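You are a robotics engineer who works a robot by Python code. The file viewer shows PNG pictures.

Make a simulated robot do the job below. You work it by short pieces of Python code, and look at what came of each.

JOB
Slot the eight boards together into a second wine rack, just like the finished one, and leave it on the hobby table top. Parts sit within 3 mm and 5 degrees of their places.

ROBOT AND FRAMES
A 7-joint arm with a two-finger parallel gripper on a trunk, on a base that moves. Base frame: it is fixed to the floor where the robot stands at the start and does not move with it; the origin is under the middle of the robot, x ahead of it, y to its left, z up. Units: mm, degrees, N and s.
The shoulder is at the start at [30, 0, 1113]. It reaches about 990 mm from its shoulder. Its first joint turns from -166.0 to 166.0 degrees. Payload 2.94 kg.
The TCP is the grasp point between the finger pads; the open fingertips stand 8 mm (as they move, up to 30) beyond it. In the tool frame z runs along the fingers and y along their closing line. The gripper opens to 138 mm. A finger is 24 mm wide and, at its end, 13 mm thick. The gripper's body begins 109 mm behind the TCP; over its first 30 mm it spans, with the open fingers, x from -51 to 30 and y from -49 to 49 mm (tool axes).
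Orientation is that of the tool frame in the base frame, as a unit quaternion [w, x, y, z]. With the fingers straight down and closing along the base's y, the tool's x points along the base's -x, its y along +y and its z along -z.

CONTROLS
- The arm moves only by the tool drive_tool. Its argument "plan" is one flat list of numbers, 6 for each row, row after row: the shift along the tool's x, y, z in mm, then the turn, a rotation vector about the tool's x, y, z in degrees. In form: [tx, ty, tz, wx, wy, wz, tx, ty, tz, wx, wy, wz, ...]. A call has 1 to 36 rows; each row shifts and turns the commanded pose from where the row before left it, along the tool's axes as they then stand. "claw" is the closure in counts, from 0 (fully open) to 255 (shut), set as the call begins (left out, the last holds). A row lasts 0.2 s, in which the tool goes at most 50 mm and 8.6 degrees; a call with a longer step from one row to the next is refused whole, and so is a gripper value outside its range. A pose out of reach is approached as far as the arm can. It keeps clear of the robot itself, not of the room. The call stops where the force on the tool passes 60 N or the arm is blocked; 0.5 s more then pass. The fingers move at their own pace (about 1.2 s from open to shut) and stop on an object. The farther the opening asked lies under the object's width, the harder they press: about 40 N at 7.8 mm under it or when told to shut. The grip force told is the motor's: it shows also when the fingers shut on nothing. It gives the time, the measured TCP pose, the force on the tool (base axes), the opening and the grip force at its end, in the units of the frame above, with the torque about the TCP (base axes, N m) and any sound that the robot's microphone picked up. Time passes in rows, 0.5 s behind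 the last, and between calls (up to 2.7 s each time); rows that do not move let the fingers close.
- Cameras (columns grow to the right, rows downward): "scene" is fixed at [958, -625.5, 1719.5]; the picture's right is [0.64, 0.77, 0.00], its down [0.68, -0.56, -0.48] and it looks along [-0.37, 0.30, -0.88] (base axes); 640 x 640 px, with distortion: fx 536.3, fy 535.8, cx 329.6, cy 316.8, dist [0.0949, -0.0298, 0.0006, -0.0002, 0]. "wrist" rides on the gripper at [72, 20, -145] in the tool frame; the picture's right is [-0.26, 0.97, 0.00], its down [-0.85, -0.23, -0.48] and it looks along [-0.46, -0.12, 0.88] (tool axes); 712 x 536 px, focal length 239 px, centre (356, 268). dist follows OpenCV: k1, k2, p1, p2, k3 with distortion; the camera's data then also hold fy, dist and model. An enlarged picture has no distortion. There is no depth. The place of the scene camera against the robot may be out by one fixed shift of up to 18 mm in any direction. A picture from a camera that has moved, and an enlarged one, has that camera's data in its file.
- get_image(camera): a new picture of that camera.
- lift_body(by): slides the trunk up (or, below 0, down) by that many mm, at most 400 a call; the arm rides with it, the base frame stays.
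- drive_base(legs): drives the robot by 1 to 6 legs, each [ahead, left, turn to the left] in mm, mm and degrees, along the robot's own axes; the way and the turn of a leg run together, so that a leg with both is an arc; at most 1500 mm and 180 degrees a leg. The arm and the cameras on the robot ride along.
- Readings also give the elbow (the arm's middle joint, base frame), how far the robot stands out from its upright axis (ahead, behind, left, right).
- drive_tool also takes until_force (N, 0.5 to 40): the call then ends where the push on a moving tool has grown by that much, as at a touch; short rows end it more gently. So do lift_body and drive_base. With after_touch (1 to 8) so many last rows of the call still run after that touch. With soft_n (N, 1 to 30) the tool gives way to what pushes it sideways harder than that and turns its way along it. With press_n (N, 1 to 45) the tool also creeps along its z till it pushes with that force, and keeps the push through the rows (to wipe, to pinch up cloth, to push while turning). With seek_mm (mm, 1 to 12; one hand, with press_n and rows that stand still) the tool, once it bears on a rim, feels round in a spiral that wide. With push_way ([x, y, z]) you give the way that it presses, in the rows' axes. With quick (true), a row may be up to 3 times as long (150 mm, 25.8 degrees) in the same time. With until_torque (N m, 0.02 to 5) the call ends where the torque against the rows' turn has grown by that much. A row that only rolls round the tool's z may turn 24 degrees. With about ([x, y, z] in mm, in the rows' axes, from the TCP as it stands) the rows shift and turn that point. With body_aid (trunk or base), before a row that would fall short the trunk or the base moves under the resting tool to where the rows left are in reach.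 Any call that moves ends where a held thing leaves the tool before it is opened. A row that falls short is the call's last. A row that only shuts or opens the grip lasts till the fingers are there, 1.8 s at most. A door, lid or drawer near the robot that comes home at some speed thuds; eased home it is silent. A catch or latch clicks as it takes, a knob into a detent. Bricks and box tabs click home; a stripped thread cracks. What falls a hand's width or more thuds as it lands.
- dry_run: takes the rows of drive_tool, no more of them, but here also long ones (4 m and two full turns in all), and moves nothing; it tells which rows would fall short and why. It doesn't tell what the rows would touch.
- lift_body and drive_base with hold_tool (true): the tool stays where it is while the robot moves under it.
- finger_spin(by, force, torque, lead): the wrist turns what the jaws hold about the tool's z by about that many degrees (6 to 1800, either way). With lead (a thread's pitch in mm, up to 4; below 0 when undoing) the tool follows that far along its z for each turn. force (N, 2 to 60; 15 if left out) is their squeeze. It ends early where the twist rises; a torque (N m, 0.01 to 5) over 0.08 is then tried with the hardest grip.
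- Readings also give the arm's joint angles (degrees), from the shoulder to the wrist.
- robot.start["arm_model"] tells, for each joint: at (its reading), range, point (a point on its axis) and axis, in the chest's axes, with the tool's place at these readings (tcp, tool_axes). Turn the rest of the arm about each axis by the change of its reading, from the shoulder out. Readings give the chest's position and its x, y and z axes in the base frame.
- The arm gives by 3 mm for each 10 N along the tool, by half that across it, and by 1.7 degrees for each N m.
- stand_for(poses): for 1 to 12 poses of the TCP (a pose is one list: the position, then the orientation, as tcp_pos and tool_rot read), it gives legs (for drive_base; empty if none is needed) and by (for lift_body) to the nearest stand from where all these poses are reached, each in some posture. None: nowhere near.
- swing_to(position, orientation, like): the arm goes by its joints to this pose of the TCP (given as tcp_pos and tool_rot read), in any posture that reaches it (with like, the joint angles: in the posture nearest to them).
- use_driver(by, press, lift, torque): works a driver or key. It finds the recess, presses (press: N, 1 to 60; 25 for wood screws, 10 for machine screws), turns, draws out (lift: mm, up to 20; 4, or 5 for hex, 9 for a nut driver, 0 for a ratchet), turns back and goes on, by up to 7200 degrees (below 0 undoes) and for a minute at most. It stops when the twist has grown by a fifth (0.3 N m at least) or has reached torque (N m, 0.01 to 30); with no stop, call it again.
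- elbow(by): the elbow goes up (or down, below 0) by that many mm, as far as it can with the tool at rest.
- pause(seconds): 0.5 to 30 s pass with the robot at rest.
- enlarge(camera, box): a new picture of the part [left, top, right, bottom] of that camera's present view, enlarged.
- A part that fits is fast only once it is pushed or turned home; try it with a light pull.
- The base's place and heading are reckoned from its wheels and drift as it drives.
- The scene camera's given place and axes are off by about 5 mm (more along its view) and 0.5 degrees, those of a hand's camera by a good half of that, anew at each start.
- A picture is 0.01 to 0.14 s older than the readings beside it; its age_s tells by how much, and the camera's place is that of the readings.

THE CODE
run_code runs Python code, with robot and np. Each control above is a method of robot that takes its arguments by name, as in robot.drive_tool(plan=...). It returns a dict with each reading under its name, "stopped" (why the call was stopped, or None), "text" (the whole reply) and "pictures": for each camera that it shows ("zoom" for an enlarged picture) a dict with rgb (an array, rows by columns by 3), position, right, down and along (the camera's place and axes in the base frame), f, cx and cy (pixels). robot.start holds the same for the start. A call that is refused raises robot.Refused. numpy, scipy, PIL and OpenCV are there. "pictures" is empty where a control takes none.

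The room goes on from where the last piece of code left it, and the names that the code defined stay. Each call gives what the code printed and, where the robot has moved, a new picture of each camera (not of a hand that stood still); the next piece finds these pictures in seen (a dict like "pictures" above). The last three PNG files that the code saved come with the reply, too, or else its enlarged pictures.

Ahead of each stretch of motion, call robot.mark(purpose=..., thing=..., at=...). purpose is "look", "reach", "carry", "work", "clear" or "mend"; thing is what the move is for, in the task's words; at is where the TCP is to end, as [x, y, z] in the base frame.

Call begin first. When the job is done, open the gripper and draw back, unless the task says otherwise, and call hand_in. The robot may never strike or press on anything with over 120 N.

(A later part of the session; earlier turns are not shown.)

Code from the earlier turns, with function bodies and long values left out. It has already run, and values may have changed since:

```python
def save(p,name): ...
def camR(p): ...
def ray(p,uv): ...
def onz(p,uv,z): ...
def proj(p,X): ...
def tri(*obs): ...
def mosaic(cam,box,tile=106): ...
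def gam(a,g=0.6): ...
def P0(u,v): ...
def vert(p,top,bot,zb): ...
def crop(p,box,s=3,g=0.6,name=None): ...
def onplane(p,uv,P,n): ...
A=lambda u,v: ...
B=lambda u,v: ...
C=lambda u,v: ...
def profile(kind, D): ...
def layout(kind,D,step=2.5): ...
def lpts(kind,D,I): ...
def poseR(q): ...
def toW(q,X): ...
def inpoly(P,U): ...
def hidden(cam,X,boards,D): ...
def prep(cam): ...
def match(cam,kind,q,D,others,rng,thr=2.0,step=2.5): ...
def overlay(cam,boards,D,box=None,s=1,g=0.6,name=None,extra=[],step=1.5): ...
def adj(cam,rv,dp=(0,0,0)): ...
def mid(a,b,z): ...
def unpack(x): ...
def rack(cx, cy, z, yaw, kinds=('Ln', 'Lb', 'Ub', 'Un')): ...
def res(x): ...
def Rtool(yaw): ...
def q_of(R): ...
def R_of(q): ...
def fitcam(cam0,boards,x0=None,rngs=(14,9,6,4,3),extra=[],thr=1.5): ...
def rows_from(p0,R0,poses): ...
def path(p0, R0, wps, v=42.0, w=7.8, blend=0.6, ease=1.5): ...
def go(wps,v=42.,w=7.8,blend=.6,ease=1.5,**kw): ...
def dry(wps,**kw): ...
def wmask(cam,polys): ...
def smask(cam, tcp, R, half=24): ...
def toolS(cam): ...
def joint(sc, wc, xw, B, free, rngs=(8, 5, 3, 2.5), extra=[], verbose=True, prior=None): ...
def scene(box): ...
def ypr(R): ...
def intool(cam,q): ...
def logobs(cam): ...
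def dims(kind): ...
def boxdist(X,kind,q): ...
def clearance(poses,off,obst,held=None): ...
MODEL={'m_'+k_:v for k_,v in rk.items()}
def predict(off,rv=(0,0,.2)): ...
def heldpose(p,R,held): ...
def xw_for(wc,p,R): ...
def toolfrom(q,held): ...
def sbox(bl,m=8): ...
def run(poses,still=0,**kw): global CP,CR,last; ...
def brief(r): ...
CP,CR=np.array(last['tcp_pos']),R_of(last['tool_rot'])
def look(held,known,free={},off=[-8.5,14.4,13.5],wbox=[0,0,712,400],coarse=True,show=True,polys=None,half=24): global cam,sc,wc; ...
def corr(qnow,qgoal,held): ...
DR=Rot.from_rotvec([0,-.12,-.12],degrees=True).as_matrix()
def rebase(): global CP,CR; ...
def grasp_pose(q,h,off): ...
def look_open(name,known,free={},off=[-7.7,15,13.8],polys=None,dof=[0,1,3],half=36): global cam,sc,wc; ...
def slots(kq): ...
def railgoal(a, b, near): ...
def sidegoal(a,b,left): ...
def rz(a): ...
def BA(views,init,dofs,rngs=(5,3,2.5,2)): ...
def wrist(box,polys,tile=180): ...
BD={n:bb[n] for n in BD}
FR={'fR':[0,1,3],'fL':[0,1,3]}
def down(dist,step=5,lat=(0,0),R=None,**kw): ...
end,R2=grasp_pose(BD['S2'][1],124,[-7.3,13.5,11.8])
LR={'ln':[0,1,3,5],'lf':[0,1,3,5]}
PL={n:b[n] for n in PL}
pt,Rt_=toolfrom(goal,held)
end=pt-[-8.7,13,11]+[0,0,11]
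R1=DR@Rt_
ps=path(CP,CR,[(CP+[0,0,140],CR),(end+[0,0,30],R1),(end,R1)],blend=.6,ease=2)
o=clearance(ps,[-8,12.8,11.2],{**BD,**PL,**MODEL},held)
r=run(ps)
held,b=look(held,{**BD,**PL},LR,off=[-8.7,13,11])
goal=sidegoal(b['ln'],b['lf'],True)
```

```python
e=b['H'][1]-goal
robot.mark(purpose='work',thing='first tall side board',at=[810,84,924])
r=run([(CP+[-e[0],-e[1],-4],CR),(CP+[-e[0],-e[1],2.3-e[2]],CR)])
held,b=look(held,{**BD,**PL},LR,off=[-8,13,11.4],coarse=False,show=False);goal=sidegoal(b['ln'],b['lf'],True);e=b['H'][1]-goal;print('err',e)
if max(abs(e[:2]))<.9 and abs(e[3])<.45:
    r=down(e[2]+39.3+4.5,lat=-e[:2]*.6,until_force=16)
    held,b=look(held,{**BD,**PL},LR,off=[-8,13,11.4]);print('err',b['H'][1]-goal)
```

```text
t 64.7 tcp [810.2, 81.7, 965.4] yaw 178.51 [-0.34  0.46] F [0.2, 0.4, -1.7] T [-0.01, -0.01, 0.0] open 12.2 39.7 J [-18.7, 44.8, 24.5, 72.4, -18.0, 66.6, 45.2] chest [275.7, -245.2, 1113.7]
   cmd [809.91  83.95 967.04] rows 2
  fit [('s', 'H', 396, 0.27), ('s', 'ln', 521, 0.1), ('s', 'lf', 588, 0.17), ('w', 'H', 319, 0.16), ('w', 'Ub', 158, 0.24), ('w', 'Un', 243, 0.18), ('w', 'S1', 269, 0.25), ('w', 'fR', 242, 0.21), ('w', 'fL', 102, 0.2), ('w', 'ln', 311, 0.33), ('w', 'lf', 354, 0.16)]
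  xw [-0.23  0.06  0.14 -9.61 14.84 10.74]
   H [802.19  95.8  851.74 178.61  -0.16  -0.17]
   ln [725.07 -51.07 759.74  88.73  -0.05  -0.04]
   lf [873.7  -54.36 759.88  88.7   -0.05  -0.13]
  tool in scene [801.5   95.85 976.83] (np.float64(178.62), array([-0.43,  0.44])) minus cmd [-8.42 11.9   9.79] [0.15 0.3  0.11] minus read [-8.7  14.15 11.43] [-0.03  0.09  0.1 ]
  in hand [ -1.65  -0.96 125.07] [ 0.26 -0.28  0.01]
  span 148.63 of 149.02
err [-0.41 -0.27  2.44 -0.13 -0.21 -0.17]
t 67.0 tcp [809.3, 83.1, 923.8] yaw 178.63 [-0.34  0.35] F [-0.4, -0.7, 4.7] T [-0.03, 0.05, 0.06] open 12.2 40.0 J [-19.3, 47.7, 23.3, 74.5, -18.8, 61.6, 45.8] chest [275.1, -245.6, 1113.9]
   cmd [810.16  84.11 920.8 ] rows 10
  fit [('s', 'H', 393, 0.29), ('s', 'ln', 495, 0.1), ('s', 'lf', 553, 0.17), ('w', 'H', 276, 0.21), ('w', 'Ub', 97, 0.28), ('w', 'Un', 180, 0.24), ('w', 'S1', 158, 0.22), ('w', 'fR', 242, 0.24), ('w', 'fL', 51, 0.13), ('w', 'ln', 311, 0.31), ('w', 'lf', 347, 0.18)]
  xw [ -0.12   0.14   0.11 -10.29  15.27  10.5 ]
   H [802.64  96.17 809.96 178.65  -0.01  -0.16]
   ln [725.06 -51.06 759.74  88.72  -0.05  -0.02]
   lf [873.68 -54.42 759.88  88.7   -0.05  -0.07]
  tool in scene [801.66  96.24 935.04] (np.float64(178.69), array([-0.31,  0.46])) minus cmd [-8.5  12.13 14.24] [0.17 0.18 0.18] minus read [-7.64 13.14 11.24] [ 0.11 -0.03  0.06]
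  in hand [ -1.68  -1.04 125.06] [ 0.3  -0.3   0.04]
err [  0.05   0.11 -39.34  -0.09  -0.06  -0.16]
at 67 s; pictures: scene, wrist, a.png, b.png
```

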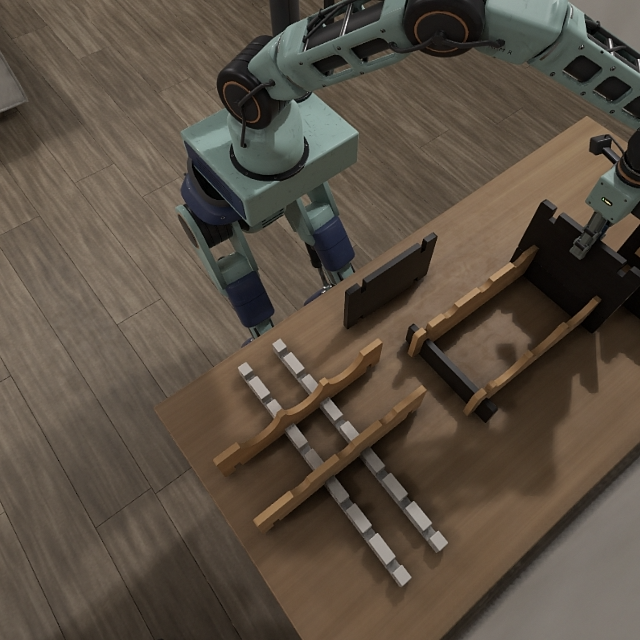

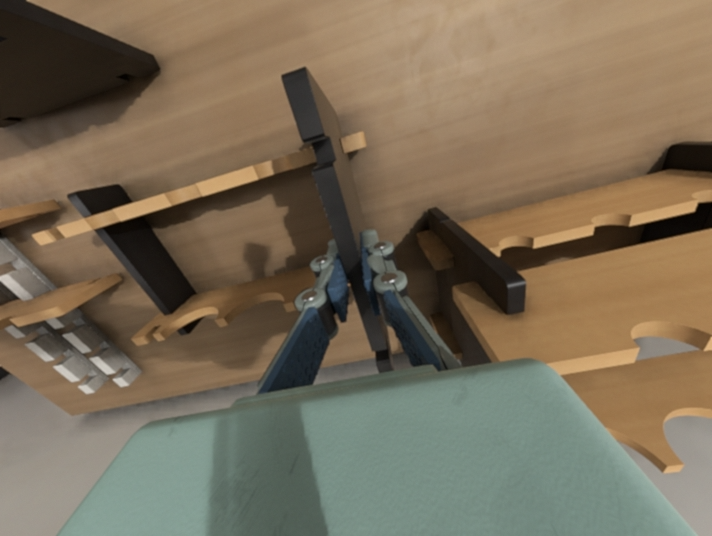

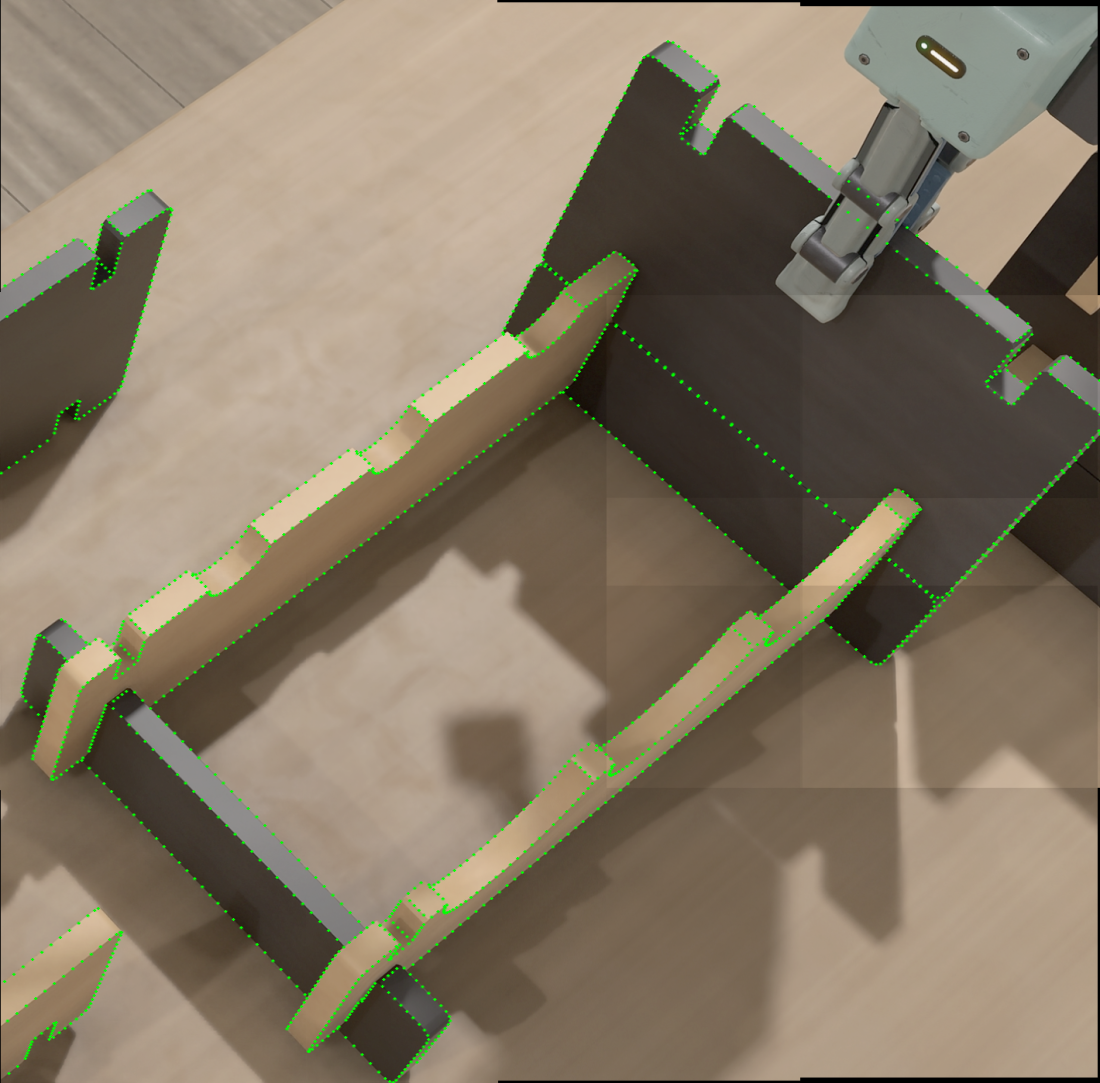

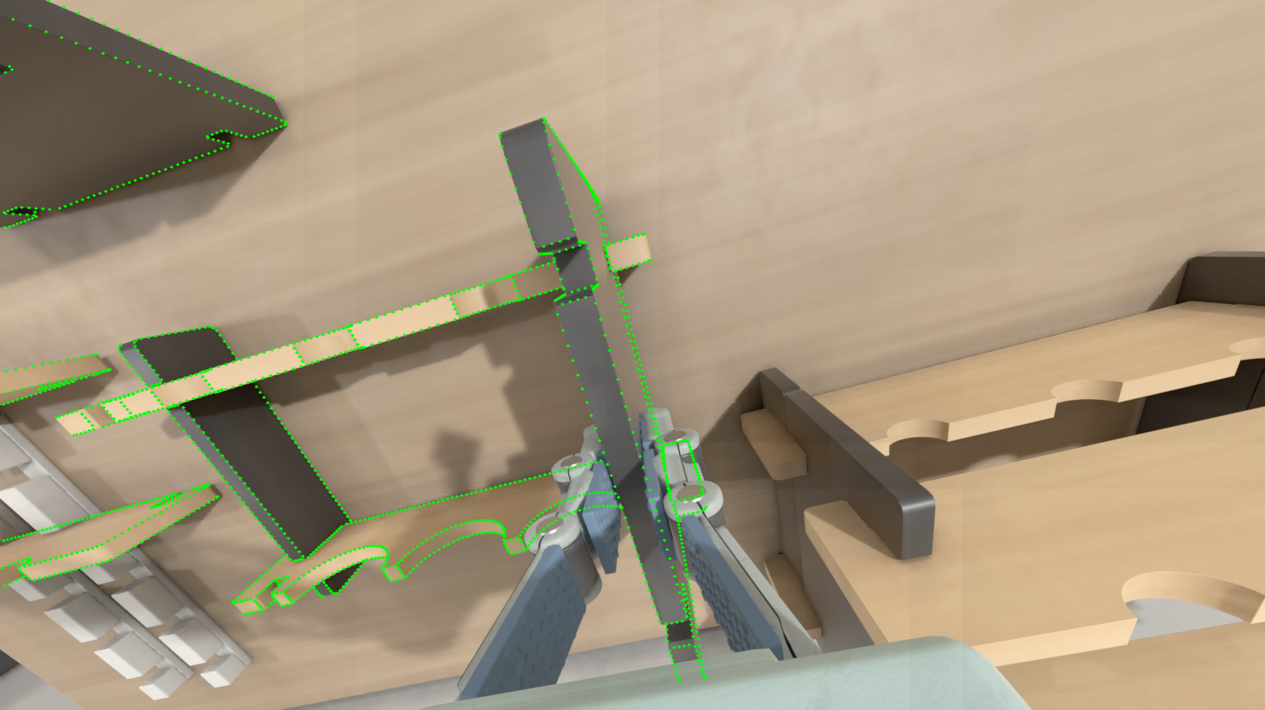

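```python
PL={n:b[n] for n in PL};PL['sL']=b['H']
robot.mark(purpose='clear',thing='first tall side board',at=[810,84,1000])
r=run([(CP+[0,0,3.5],CR)],still=1,claw=178)
if r['opening']<30: r=run([],still=1)
rebase()
end,R2=grasp_pose(BD['S1'][1],124,[-7,13,11.5])
ps=path(CP,CR,[(CP+[0,0,95],CR),(np.r_[end[:2],965],R2),(end,R2)],blend=.6,ease=2.5)
o=clearance(ps,[-7.5,13,11.4],{**BD,**PL,**MODEL})
print(robot.dry_run(plan=[float(v) for v in rows_from(CP,CR,ps).ravel()])['text'])
assert min(v[0] for v in o.values())>7
robot.mark(purpose='reach',thing='second tall side board',at=[float(v) for v in end])
r=run(ps)
held,b=look_open('S1',{**BD,**PL},{**LR,'sL':[0,1,3,5]},off=[-7,13,11.5])
```

```text
t 67.7 tcp [809.3, 83.0, 923.8] yaw 178.63 [-0.34  0.35] F [-0.9, -0.6, 0.3] T [0.01, 0.02, -0.01] open 41.1 0.0 J [-19.3, 47.6, 23.3, 74.6, -18.8, 61.6, 45.8] chest [275.5, -245.4, 1113.7]
   cmd [810.16  84.11 924.3 ] rows 2
  clearance {'sL': (12.8, 1), 'S1': (12.9, 16)} rows 19
every row is in reach
t 72.0 tcp [602.0, -184.7, 862.2] yaw 87.89 [0.17 0.16] F [-0.6, -0.5, -0.3] T [0.0, -0.01, 0.0] open 41.1 0.0 J [-6.8, 17.4, 5.1, 141.0, -4.1, 21.4, 107.2] chest [275.4, -245.4, 1114.0]
   cmd [ 601.16 -185.18  862.5 ] rows 19
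  fit [('s', 'S1', 309, 0.22), ('s', 'ln', 492, 0.12), ('s', 'lf', 560, 0.15), ('s', 'sL', 431, 0.31), ('w', 'Ub', 151, 0.14), ('w', 'Un', 213, 0.15), ('w', 'S1', 423, 0.18), ('w', 'fR', 189, 0.26), ('w', 'ln', 270, 0.21), ('w', 'lf', 83, 0.2)]
  xw [ 0.14  0.27  0.2  -6.44 17.55 10.8 ]
   S1 [ 593.68 -172.25  750.     88.19    0.      0.  ]
   ln [725.08 -51.05 759.74  88.72  -0.05  -0.03]
   lf [873.72 -54.48 759.88  88.69  -0.05  -0.12]
   sL [802.65  96.03 809.96 178.62  -0.01  -0.05]
  tool in scene [ 594.54 -171.52  874.15] (np.float64(88.01), array([0.14, 0.07])) minus cmd [-6.62 13.66 11.65] [ 0.07 -0.02 -0.04] minus read [-7.46 13.18 11.95] [-0.09  0.02  0.12]
  in hand [ -0.92  -1.14 124.15] [ 0.14 -0.08 -0.18]
at 72 s; pictures: scene, wrist, a.png
```

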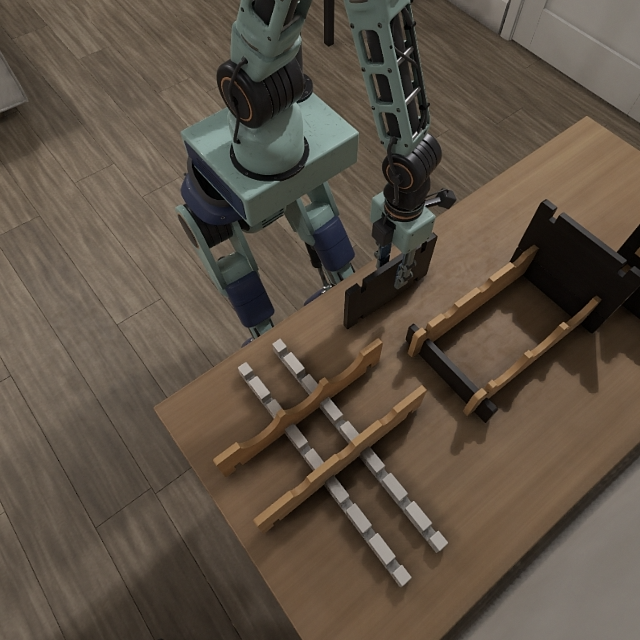

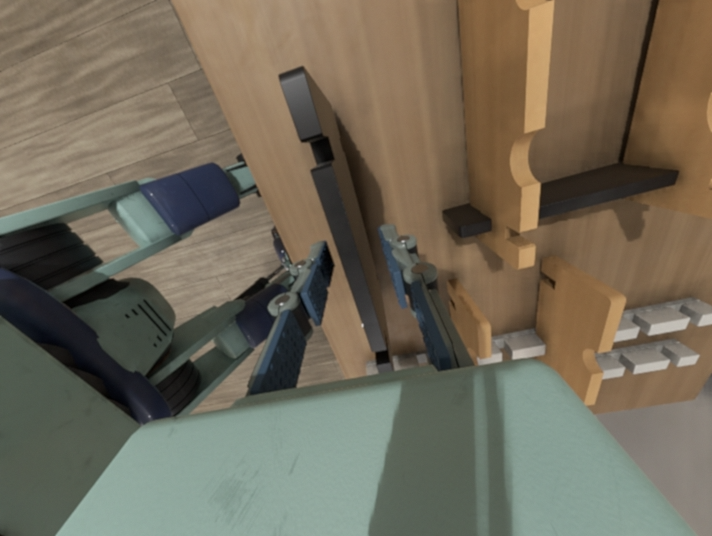

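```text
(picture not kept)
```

```python
PL={n:b[n] for n in PL}
r=run([(CP+[-.5,0,0],CR)],still=1,claw=255)
if r['finger_force']<30: r=run([],still=1)
rebase();del BD['S1']
held,b=look(held,{**BD,**PL},off=[-7.3,13,11.7],coarse=False,show=False)
goal=sidegoal(PL['ln'],PL['lf'],False);print(goal)
pt,Rt_=toolfrom(goal,held);end=pt-[-8,13.5,11.3]+[0,0,10];R1=DR@Rt_
ps=path(CP,CR,[(CP+[0,0,140],CR),(end+[0,0,28],R1),(end,R1)],blend=.6,ease=2)
o=clearance(ps,[-7.6,13.2,11.4],{**BD,**PL,**MODEL},held)
print(robot.dry_run(plan=[float(v) for v in rows_from(CP,CR,ps).ravel()])['text'])
assert min(v[0] for v in o.values())>7 and r['finger_force']>30
robot.mark(purpose='carry',thing='second tall side board',at=[float(v) for v in end-[0,0,49]])
r=run(ps)
held,b=look(held,{**BD,**PL},LR,off=[-8,13.5,11.3]);goal=sidegoal(b['ln'],b['lf'],False);print('err',b['H'][1]-goal)
```

```text
t 73.1 tcp [600.6, -185.3, 862.0] yaw 87.89 [0.17 0.16] F [0.6, 0.0, -0.7] T [0.19, 0.05, 0.03] open 12.1 40.0 J [-6.9, 17.4, 5.1, 141.1, -4.1, 21.4, 107.3] chest [275.5, -245.4, 1114.0]
   cmd [ 600.66 -185.18  862.5 ] rows 2
  fit [('s', 'H', 335, 0.19), ('w', 'H', 322, 0.16), ('w', 'Ub', 173, 0.12), ('w', 'Un', 214, 0.15), ('w', 'fR', 188, 0.26), ('w', 'ln', 272, 0.2), ('w', 'lf', 78, 0.19)]
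  xw [ 0.1   0.13  0.05 -7.12 18.13 10.75]
   H [ 593.7  -172.25  750.03   88.03    0.03   -0.22]
  tool in scene [ 593.87 -170.9   874.13] (np.float64(88.01), array([0.14, 0.05])) minus cmd [-6.73 14.4  12.13] [-0.11  0.02  0.12] minus read [-6.73 14.4  12.13] [-0.11  0.02  0.12]
  in hand [ -1.47  -0.44 124.09] [-0.08 -0.08 -0.02]
  span 148.47 of 149.02
[ 795.92 -201.7   849.04  178.68    0.06    0.  ]
  clearance {'ln': (9.9, 17), 'lf': (10.2, 17)} rows 18
every row is in reach
t 77.0 tcp [803.0, -213.2, 971.6] yaw 178.40 [ 0.11 -0.46] F [-0.5, 0.0, -3.4] T [-0.01, -0.02, -0.01] open 12.1 39.5 J [6.6, 27.3, 13.8, 98.8, -8.3, 54.7, 11.9] chest [276.5, -244.3, 1114.0]
   cmd [ 802.51 -214.56  971.83] rows 18
  fit [('s', 'H', 437, 0.21), ('s', 'ln', 133, 0.14), ('s', 'lf', 420, 0.21), ('w', 'H', 310, 0.24), ('w', 'Ub', 545, 0.2), ('w', 'Un', 490, 0.18), ('w', 'fR', 77, 0.19), ('w', 'fL', 167, 0.3), ('w', 'ln', 263, 0.31), ('w', 'lf', 384, 0.18), ('w', 'sL', 141, 0.33)]
  xw [ -0.23   0.08   0.12 -10.55  16.8   10.12]
   H [ 795.96 -198.98  859.28  178.44    0.14    0.42]
   ln [725.22 -51.12 759.74  88.69  -0.05  -0.03]
   lf [873.68 -54.48 759.88  88.69  -0.05  -0.08]
  tool in scene [ 794.42 -197.47  983.3 ] (np.float64(178.5), array([ 0.08, -0.44])) minus cmd [-8.1  17.1  11.47] [-0.37  0.01 -0.04] minus read [-8.58 15.73 11.7 ] [0.02 0.03 0.11]
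  in hand [ -1.38  -0.51 124.03] [-0.02 -0.05  0.06]
  span 148.41 of 149.02
err [-0.    2.76 10.24 -0.27  0.08  0.42]
at 77 s; pictures: scene, wrist, a.png, b.png
```

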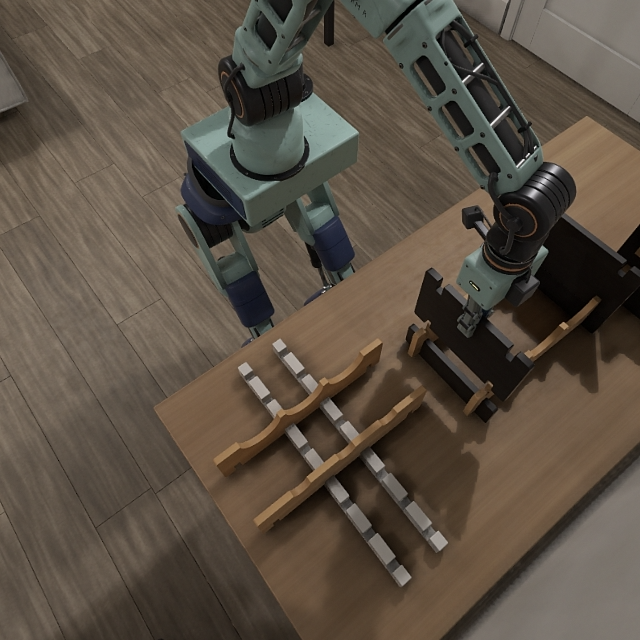

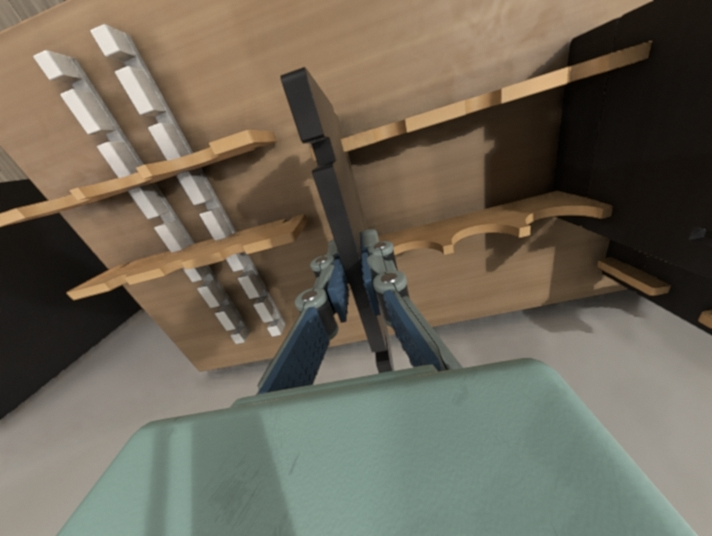

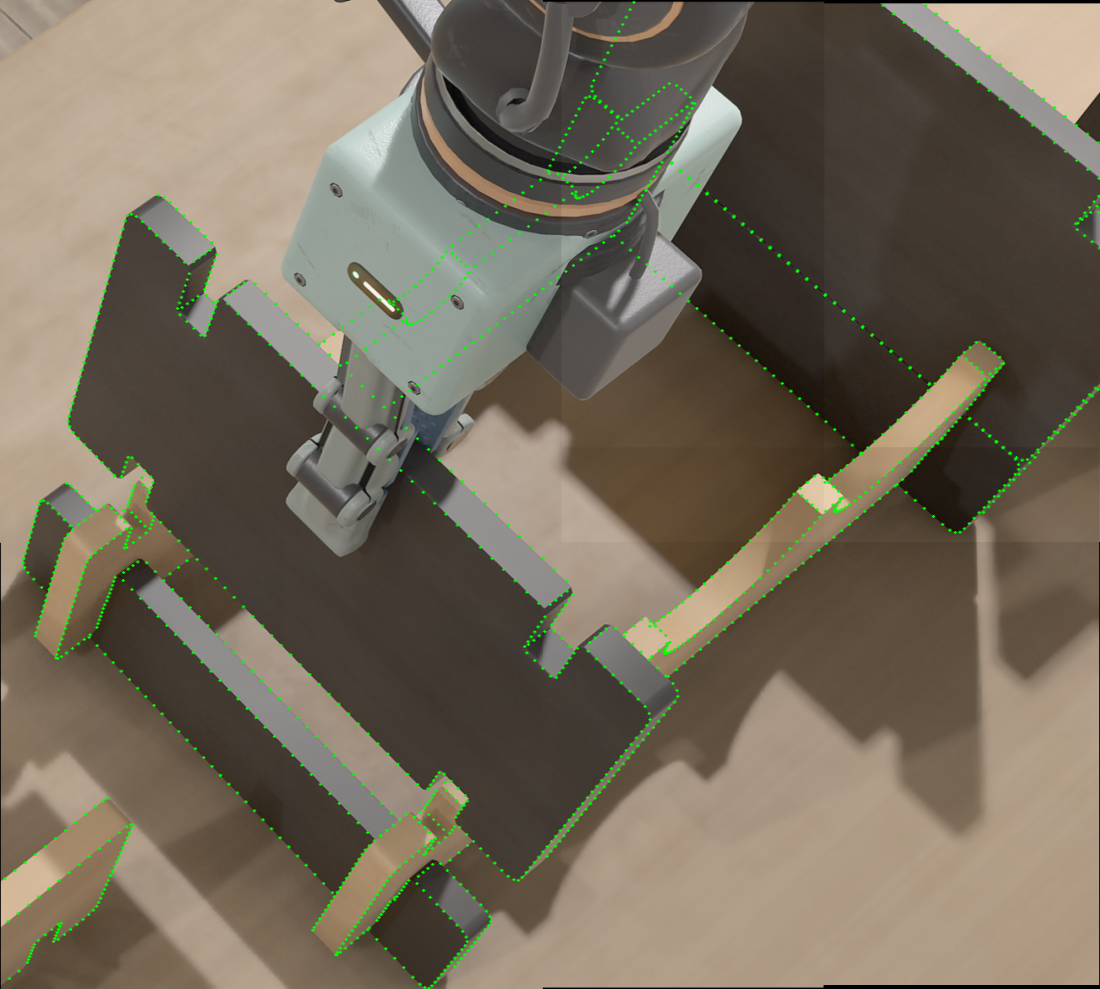

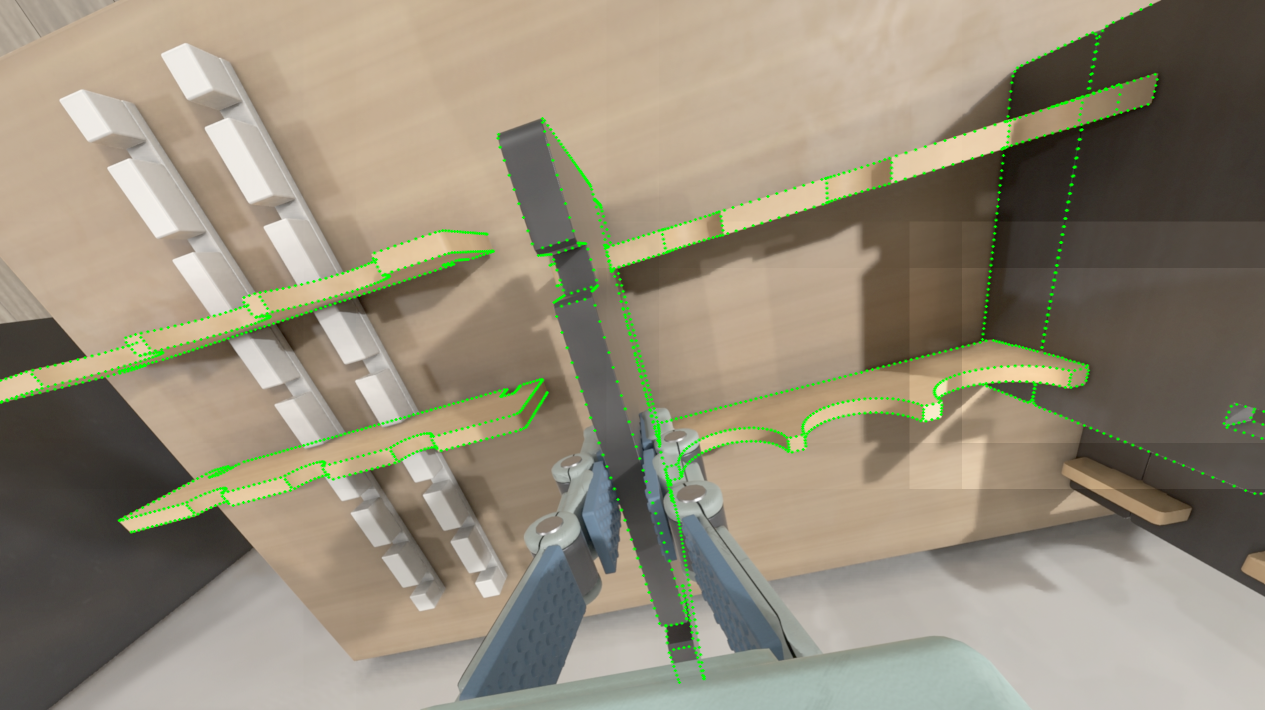

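```python
q=b['H'][1];gg=goal.copy();gg[3:]=(goal[3:]+q[3:])/2
p1,R1=corr(q,gg,held)
r=run([(p1+[0,0,6],R1),(p1+[0,0,2.5],R1)])
held,b=look(held,{**BD,**PL},LR,off=[-8.4,14.8,11.6],coarse=False,show=False);goal=sidegoal(b['ln'],b['lf'],False);e=b['H'][1]-goal;print('err',e)
if max(abs(e[:2]))<.9 and abs(e[3])<.45:
    robot.mark(purpose='work',thing='second tall side board',at=[803,-216,922])
    r=down(e[2]+39.3+5,lat=-e[:2]*.6,until_force=16)
    held,b=look(held,{**BD,**PL},LR,off=[-8.4,14.8,11.6]);print('err',b['H'][1]-goal)
```

```text
t 77.9 tcp [802.5, -217.6, 964.6] yaw 178.85 [-0.   -0.46] F [-0.8, 0.1, -2.6] T [-0.02, 0.03, 0.01] open 12.1 40.1 J [6.9, 28.0, 13.7, 99.3, -8.5, 53.6, 11.2] chest [276.4, -244.4, 1114.0]
   cmd [ 802.59 -217.78  964.09] rows 2
  fit [('s', 'H', 430, 0.22), ('s', 'ln', 117, 0.13), ('s', 'lf', 421, 0.2), ('w', 'H', 323, 0.23), ('w', 'Ub', 534, 0.2), ('w', 'Un', 490, 0.18), ('w', 'fR', 107, 0.12), ('w', 'fL', 173, 0.31), ('w', 'ln', 264, 0.3), ('w', 'lf', 391, 0.19), ('w', 'sL', 128, 0.37)]
  xw [ -0.16   0.09   0.12 -10.66  17.35  10.39]
   H [ 796.41 -202.86  851.19  178.9     0.22    0.42]
   ln [725.21 -51.14 759.74  88.7   -0.05  -0.02]
   lf [873.68 -54.5  759.88  88.69  -0.05  -0.08]
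  tool in scene [ 794.67 -201.36  975.28] (np.float64(178.97), array([ 0.16, -0.46])) minus cmd [-7.92 16.43 11.18] [-0.6  -0.1   0.29] minus read [-7.83 16.24 10.68] [-0.   -0.16  0.11]
  in hand [ -1.41  -0.48 124.1 ] [-0.03 -0.06  0.07]
  span 148.4 of 149.02
err [ 0.44 -1.1   2.16  0.19  0.16  0.42]
at 78 s; pictures: scene, wrist, a.png
```

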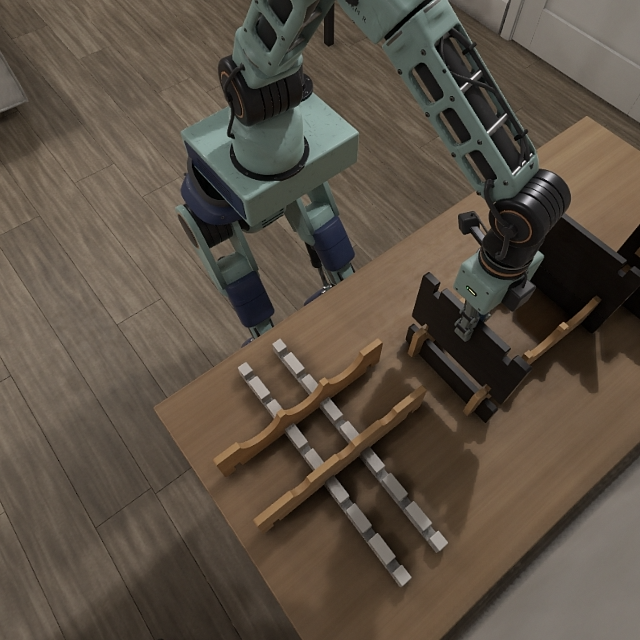

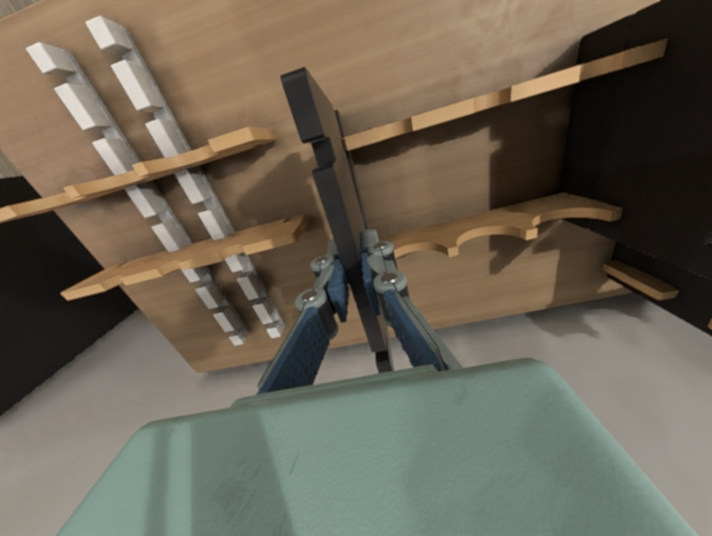

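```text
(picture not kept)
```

```python
robot.mark(purpose='work',thing='second tall side board',at=[803,-217,922])
r=run([(CP+[-.3,.65,-d_],CR) for d_ in (1,3,6,10,15,20,25,30,35,40,44,46.5)],until_force=16)
held,b=look(held,{**BD,**PL},LR,off=[-8.4,15.5,11.4]);print('err',b['H'][1]-goal)
```

```text
t 80.6 tcp [802.9, -217.0, 923.4] yaw 178.85 [-0.   -0.11] F [-1.3, -0.1, 9.6] T [0.06, 0.23, -0.01] open 12.1 40.5 J [6.3, 31.9, 12.8, 100.9, -9.3, 48.3, 11.9] chest [275.0, -243.2, 1114.0]
   cmd [ 802.29 -217.13  917.59] rows 12
  fit [('s', 'H', 398, 0.25), ('s', 'ln', 105, 0.18), ('s', 'lf', 432, 0.19), ('w', 'H', 283, 0.27), ('w', 'Ub', 473, 0.2), ('w', 'Un', 474, 0.19), ('w', 'fR', 47, 0.16), ('w', 'fL', 156, 0.25), ('w', 'ln', 251, 0.3), ('w', 'lf', 387, 0.23), ('w', 'sL', 101, 0.43)]
  xw [ -0.16   0.12   0.08 -10.14  17.11  11.76]
   H [ 796.1  -201.58  809.94  178.79   -0.01    0.13]
   ln [725.25 -51.21 759.74  88.71  -0.05  -0.  ]
   lf [873.76 -54.54 759.88  88.73  -0.05  -0.01]
  tool in scene [ 794.87 -200.7   933.95] (np.float64(178.89), array([ 0.01, -0.22])) minus cmd [-7.42 16.44 16.36] [-0.36  0.05  0.21] minus read [-8.03 16.3  10.55] [-0.11 -0.01  0.03]
  in hand [ -1.22  -0.38 124.01] [-0.1   0.02  0.1 ]
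err [  0.12   0.18 -39.1    0.08  -0.07   0.13]
at 81 s; pictures: scene, wrist, a.png, b.png
```

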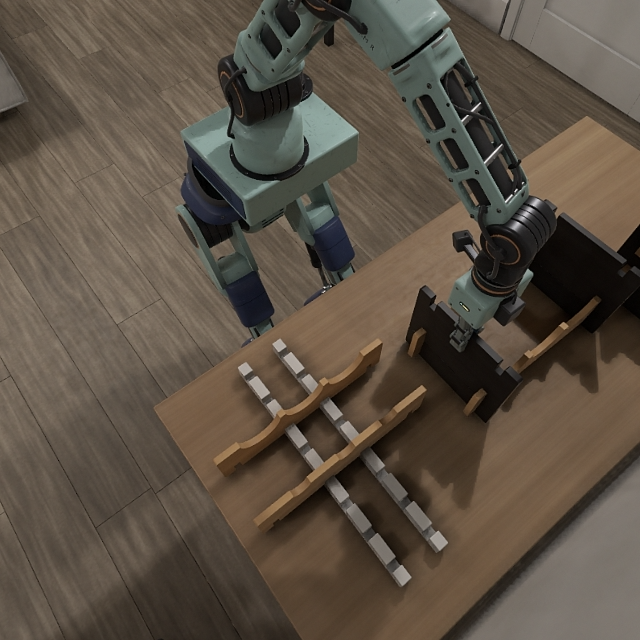

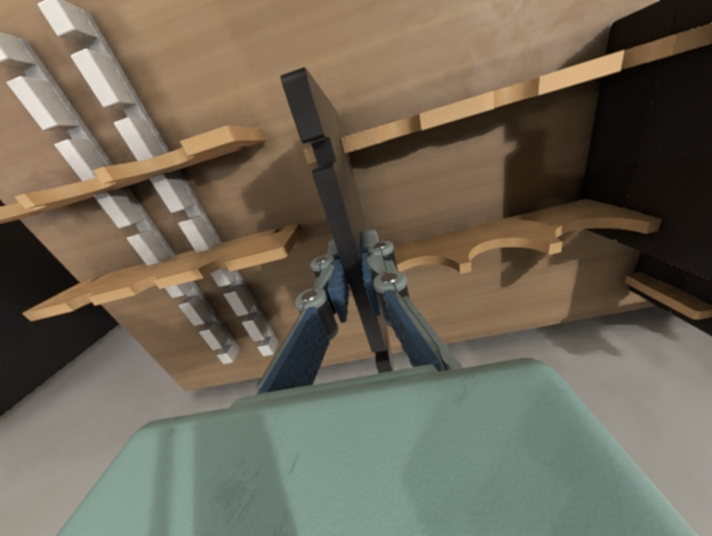

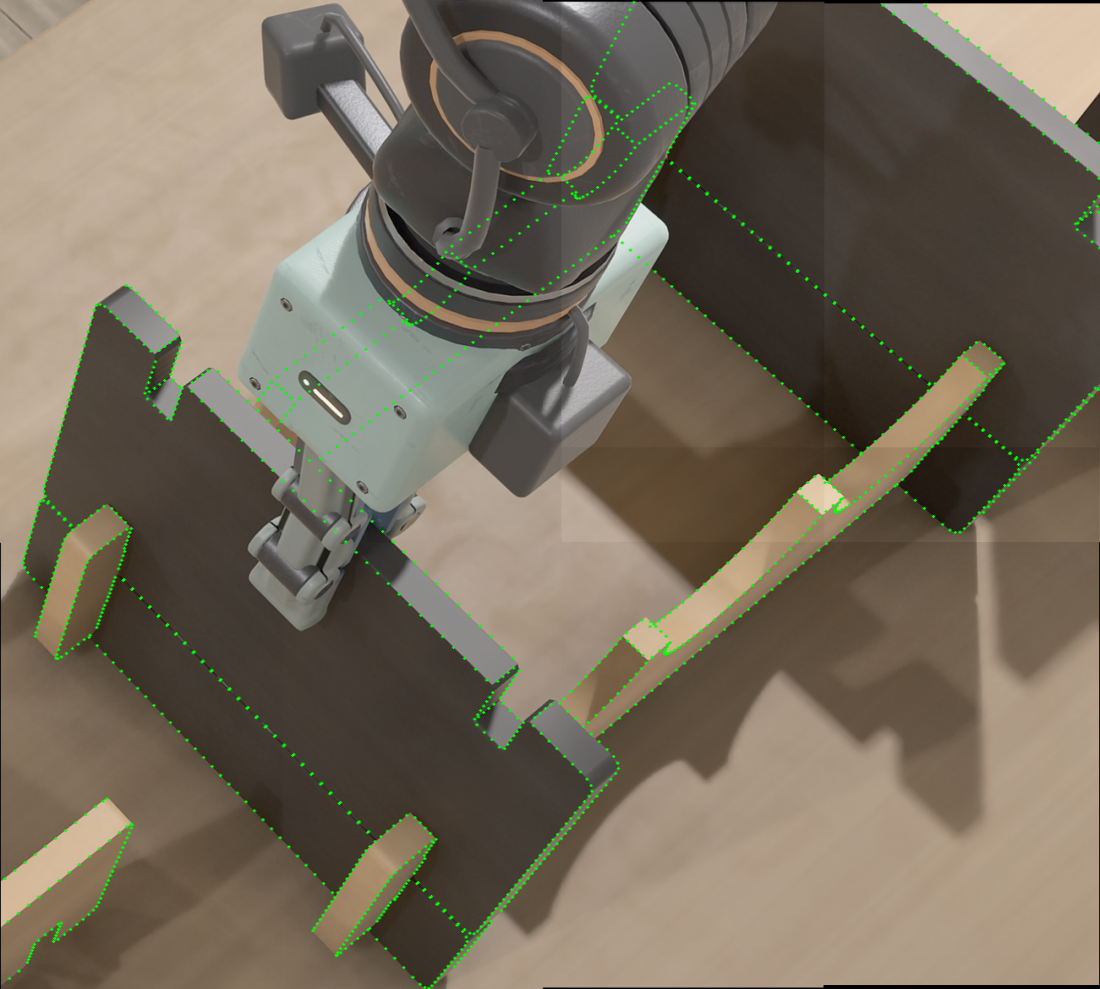

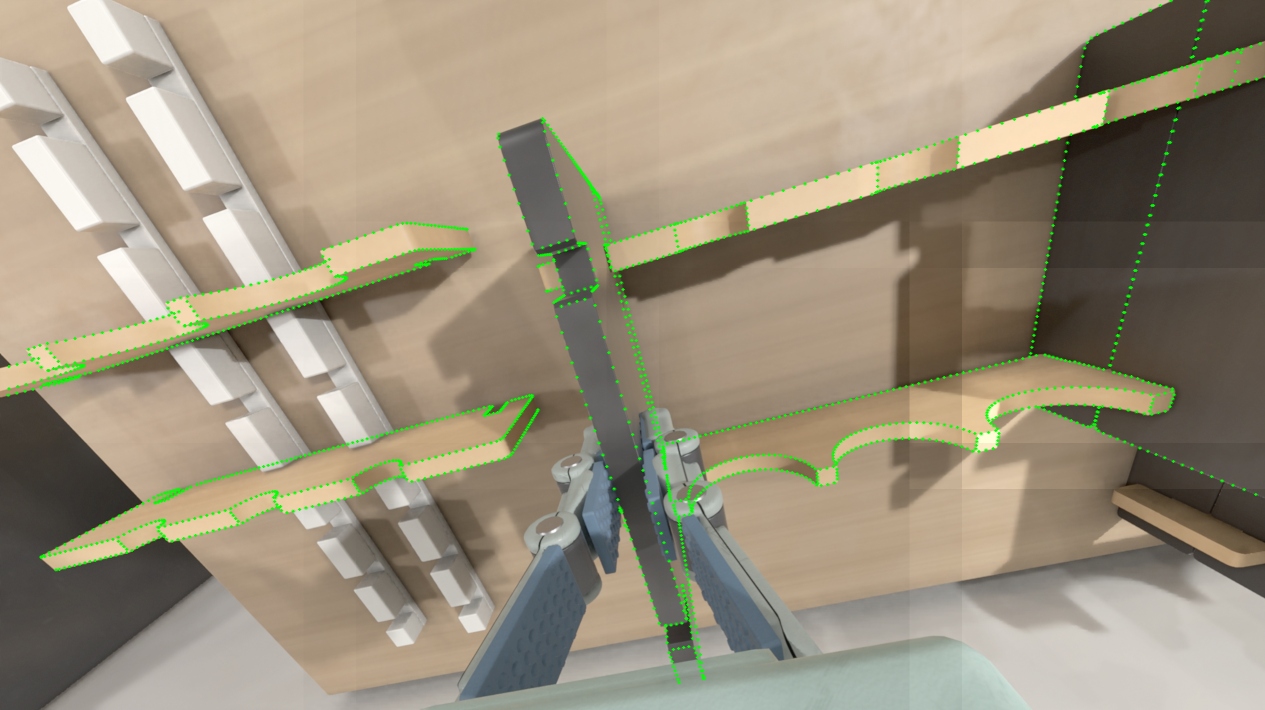

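```python
PL={n:b[n] for n in PL};PL['sR']=b['H']
robot.mark(purpose='clear',thing='second tall side board',at=[803,-217,1000])
r=run([(CP+[0,0,4.5],CR)],still=1,claw=185)
if r['opening']<30: r=run([],still=1)
rebase()
end,R2=grasp_pose(BD['Un'][1],63,[-8.8,15.5,12.6])
ps=path(CP,CR,[(CP+[0,0,90],CR),(np.r_[(end[:2]+CP[:2])/2,1000],Rtool(135)),(np.r_[end[:2],910],R2),(end,R2)],blend=.6,ease=2.2)
o=clearance(ps,[-8.4,15.7,11.8],{**BD,**PL,**MODEL})
assert min(v[0] for v in o.values())>7
robot.mark(purpose='reach',thing='upper neck rail',at=[float(v) for v in end])
r=run(ps)
SR={'sL':[0,1,3,5],'sR':[0,1,3,5]}
held,b=look_open('Un',{**BD,**PL},SR,off=[-8.6,15.5,12.6])
```

```text
t 81.3 tcp [803.2, -216.5, 922.2] yaw 178.85 [-0.   -0.11] F [0.3, 0.1, -0.3] T [-0.02, -0.06, 0.0] open 38.6 0.2 J [6.4, 31.7, 12.8, 101.2, -9.3, 48.1, 11.7] chest [276.0, -243.8, 1114.0]
   cmd [ 802.29 -217.13  922.09] rows 2
  clearance {'sR': (12.6, 0), 'Un': (12.1, 17)} rows 19
t 85.5 tcp [807.8, -474.2, 809.6] yaw 88.70 [ 0.24 -0.08] F [-0.3, 0.5, -0.6] T [0.01, 0.01, -0.01] open 38.6 0.0 J [19.6, 49.5, -7.0, 89.7, 8.3, 41.0, 60.7] chest [276.0, -243.8, 1113.7]
   cmd [ 807.03 -475.39  808.33] rows 19
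  fit [('s', 'Un', 241, 0.16), ('s', 'sL', 429, 0.26), ('s', 'sR', 452, 0.26), ('w', 'Ub', 344, 0.22), ('w', 'Un', 294, 0.22)]
  xw [ 0.02  0.12  0.05 -8.39 18.77 11.98]
   Un [ 797.74 -459.9   757.93   88.73    0.     -0.07]
   sL [802.63  96.18 809.96 178.63  -0.01  -0.13]
   sR [ 795.98 -201.43  809.94  178.76   -0.01   -0.06]
  tool in scene [ 798.21 -458.6   821.12] (np.float64(88.76), array([0.2 , 0.07])) minus cmd [-8.81 16.79 12.79] [ 0.07 -0.08  0.14] minus read [-9.59 15.6  11.52] [0.15 0.04 0.05]
  in hand [-1.39 -0.67 63.19] [ 0.13 -0.07  0.02]
at 85 s; pictures: scene, wrist, a.png
```

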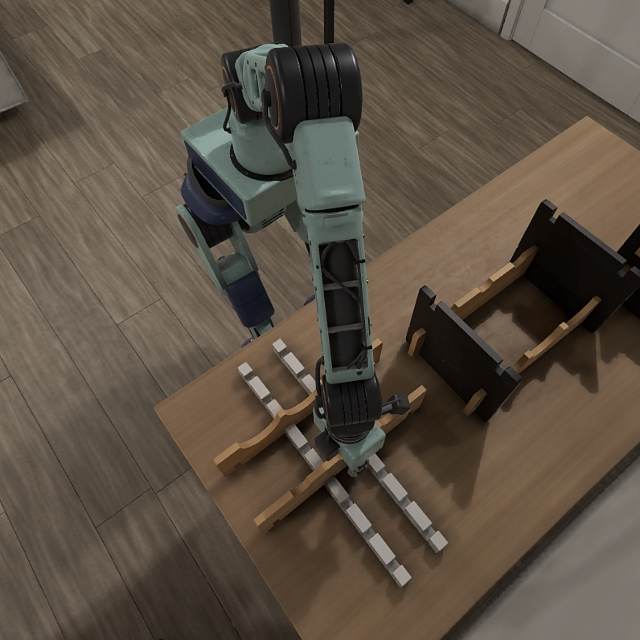

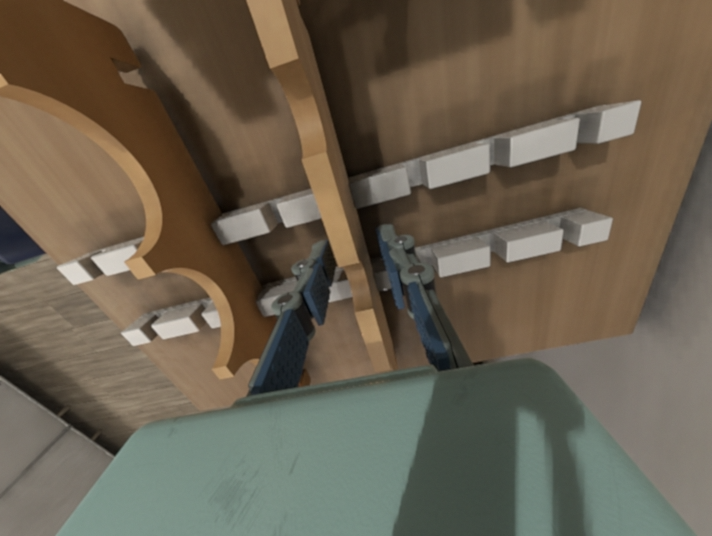

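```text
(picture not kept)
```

```python
PL={n:b[n] for n in PL}
r=run([],still=1,claw=255)
rebase();del BD['Un']
held,b=look(held,{**BD,**PL},off=[-9,15.6,11.8],coarse=False,show=False)
goal=railgoal(PL['sR'],PL['sL'],True);print(goal)
pt,Rt_=toolfrom(goal,held);end=pt-[-7.6,13.3,10.6]+[0,0,11];R1=DR@Rt_
ps=path(CP,CR,[(CP+[0,0,230],CR),(end+[0,0,32],R1),(end,R1)],blend=.6,ease=2)
o=clearance(ps,[-8.2,14.4,11],{**BD,**PL,**MODEL},held)
txt=robot.dry_run(plan=[float(v) for v in rows_from(CP,CR,ps).ravel()])['text'];print(txt)
assert min(v[0] for v in o.values())>7 and r['finger_force']>30 and 'every row' in txt
robot.mark(purpose='carry',thing='upper neck rail',at=[float(v) for v in end-[0,0,61]])
r=run(ps)
held,b=look(held,{**BD,**PL},SR,off=[-7.6,13.3,10.6]);goal=railgoal(b['sR'],b['sL'],True);print('err',b['H'][1]-goal)
```

```text
t 86.4 tcp [808.0, -474.3, 809.4] yaw 88.70 [ 0.4  -0.09] F [0.7, -0.2, 1.3] T [0.0, -0.02, -0.05] open 12.1 39.5 J [19.6, 49.5, -7.0, 89.8, 8.3, 41.0, 60.7] chest [276.1, -243.9, 1113.7]
    ['mean force: [-0.24, -0.08, 0.21]']
   cmd [ 807.03 -475.39  808.33] rows 1
  fit [('s', 'H', 244, 0.17), ('w', 'H', 232, 0.22), ('w', 'Ub', 351, 0.18)]
  xw [ 0.01  0.07  0.07 -8.52 18.83 12.16]
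   H [ 798.04 -459.81  757.95   88.71   -0.06   -0.07]
  tool in scene [ 798.44 -458.7   821.08] (np.float64(88.78), array([0.29, 0.05])) minus cmd [-9.56 15.6  11.68] [0.14 0.11 0.08] minus read [-9.56 15.6  11.68] [0.14 0.11 0.08]
  in hand [-1.19 -0.7  63.13] [ 0.22 -0.    0.06]
  span 297.71 of 297.8
[724.84 -51.16 948.44  88.72  -0.     0.  ]
  clearance {'sR': (11.4, 18), 'sL': (11.4, 18)} rows 19
every row is in reach
t 90.7 tcp [733.8, -63.3, 1013.3] yaw 88.70 [ 0.4  -0.09] F [-0.7, 0.1, -1.7] T [0.02, 0.01, 0.0] open 12.1 39.1 J [-22.7, 18.8, 0.7, 103.5, -0.4, 57.4, 114.6] chest [276.2, -243.8, 1113.7]
   cmd [ 732.92  -63.29 1011.97] rows 19
  fit [('s', 'H', 280, 0.09), ('s', 'sL', 319, 0.26), ('s', 'sR', 410, 0.27), ('w', 'H', 238, 0.18), ('w', 'fR', 57, 0.2), ('w', 'fL', 55, 0.13), ('w', 'ln', 175, 0.13), ('w', 'lf', 469, 0.12), ('w', 'sL', 92, 0.27), ('w', 'sR', 194, 0.29)]
  xw [ 0.18  0.17  0.11 -8.41 15.42 10.7 ]
   H [724.81 -52.22 961.2   88.69  -0.05   0.04]
   sL [802.53  96.22 809.96 178.56  -0.01  -0.16]
   sR [ 796.04 -201.47  809.94  178.75   -0.01   -0.06]
  tool in scene [ 725.34  -51.07 1024.23] (np.float64(88.79), array([0.2 , 0.15])) minus cmd [-7.59 12.22 12.26] [0.14 0.14 0.12] minus read [-8.46 12.23 10.93] [0.23 0.2  0.09]
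  in hand [-1.32 -0.72 63.02] [ 0.24 -0.11  0.1 ]
  span 297.75 of 297.8
err [-0.01 -1.07 12.76 -0.06 -0.04  0.04]
at 91 s; pictures: scene, wrist, a.png, b.png
```

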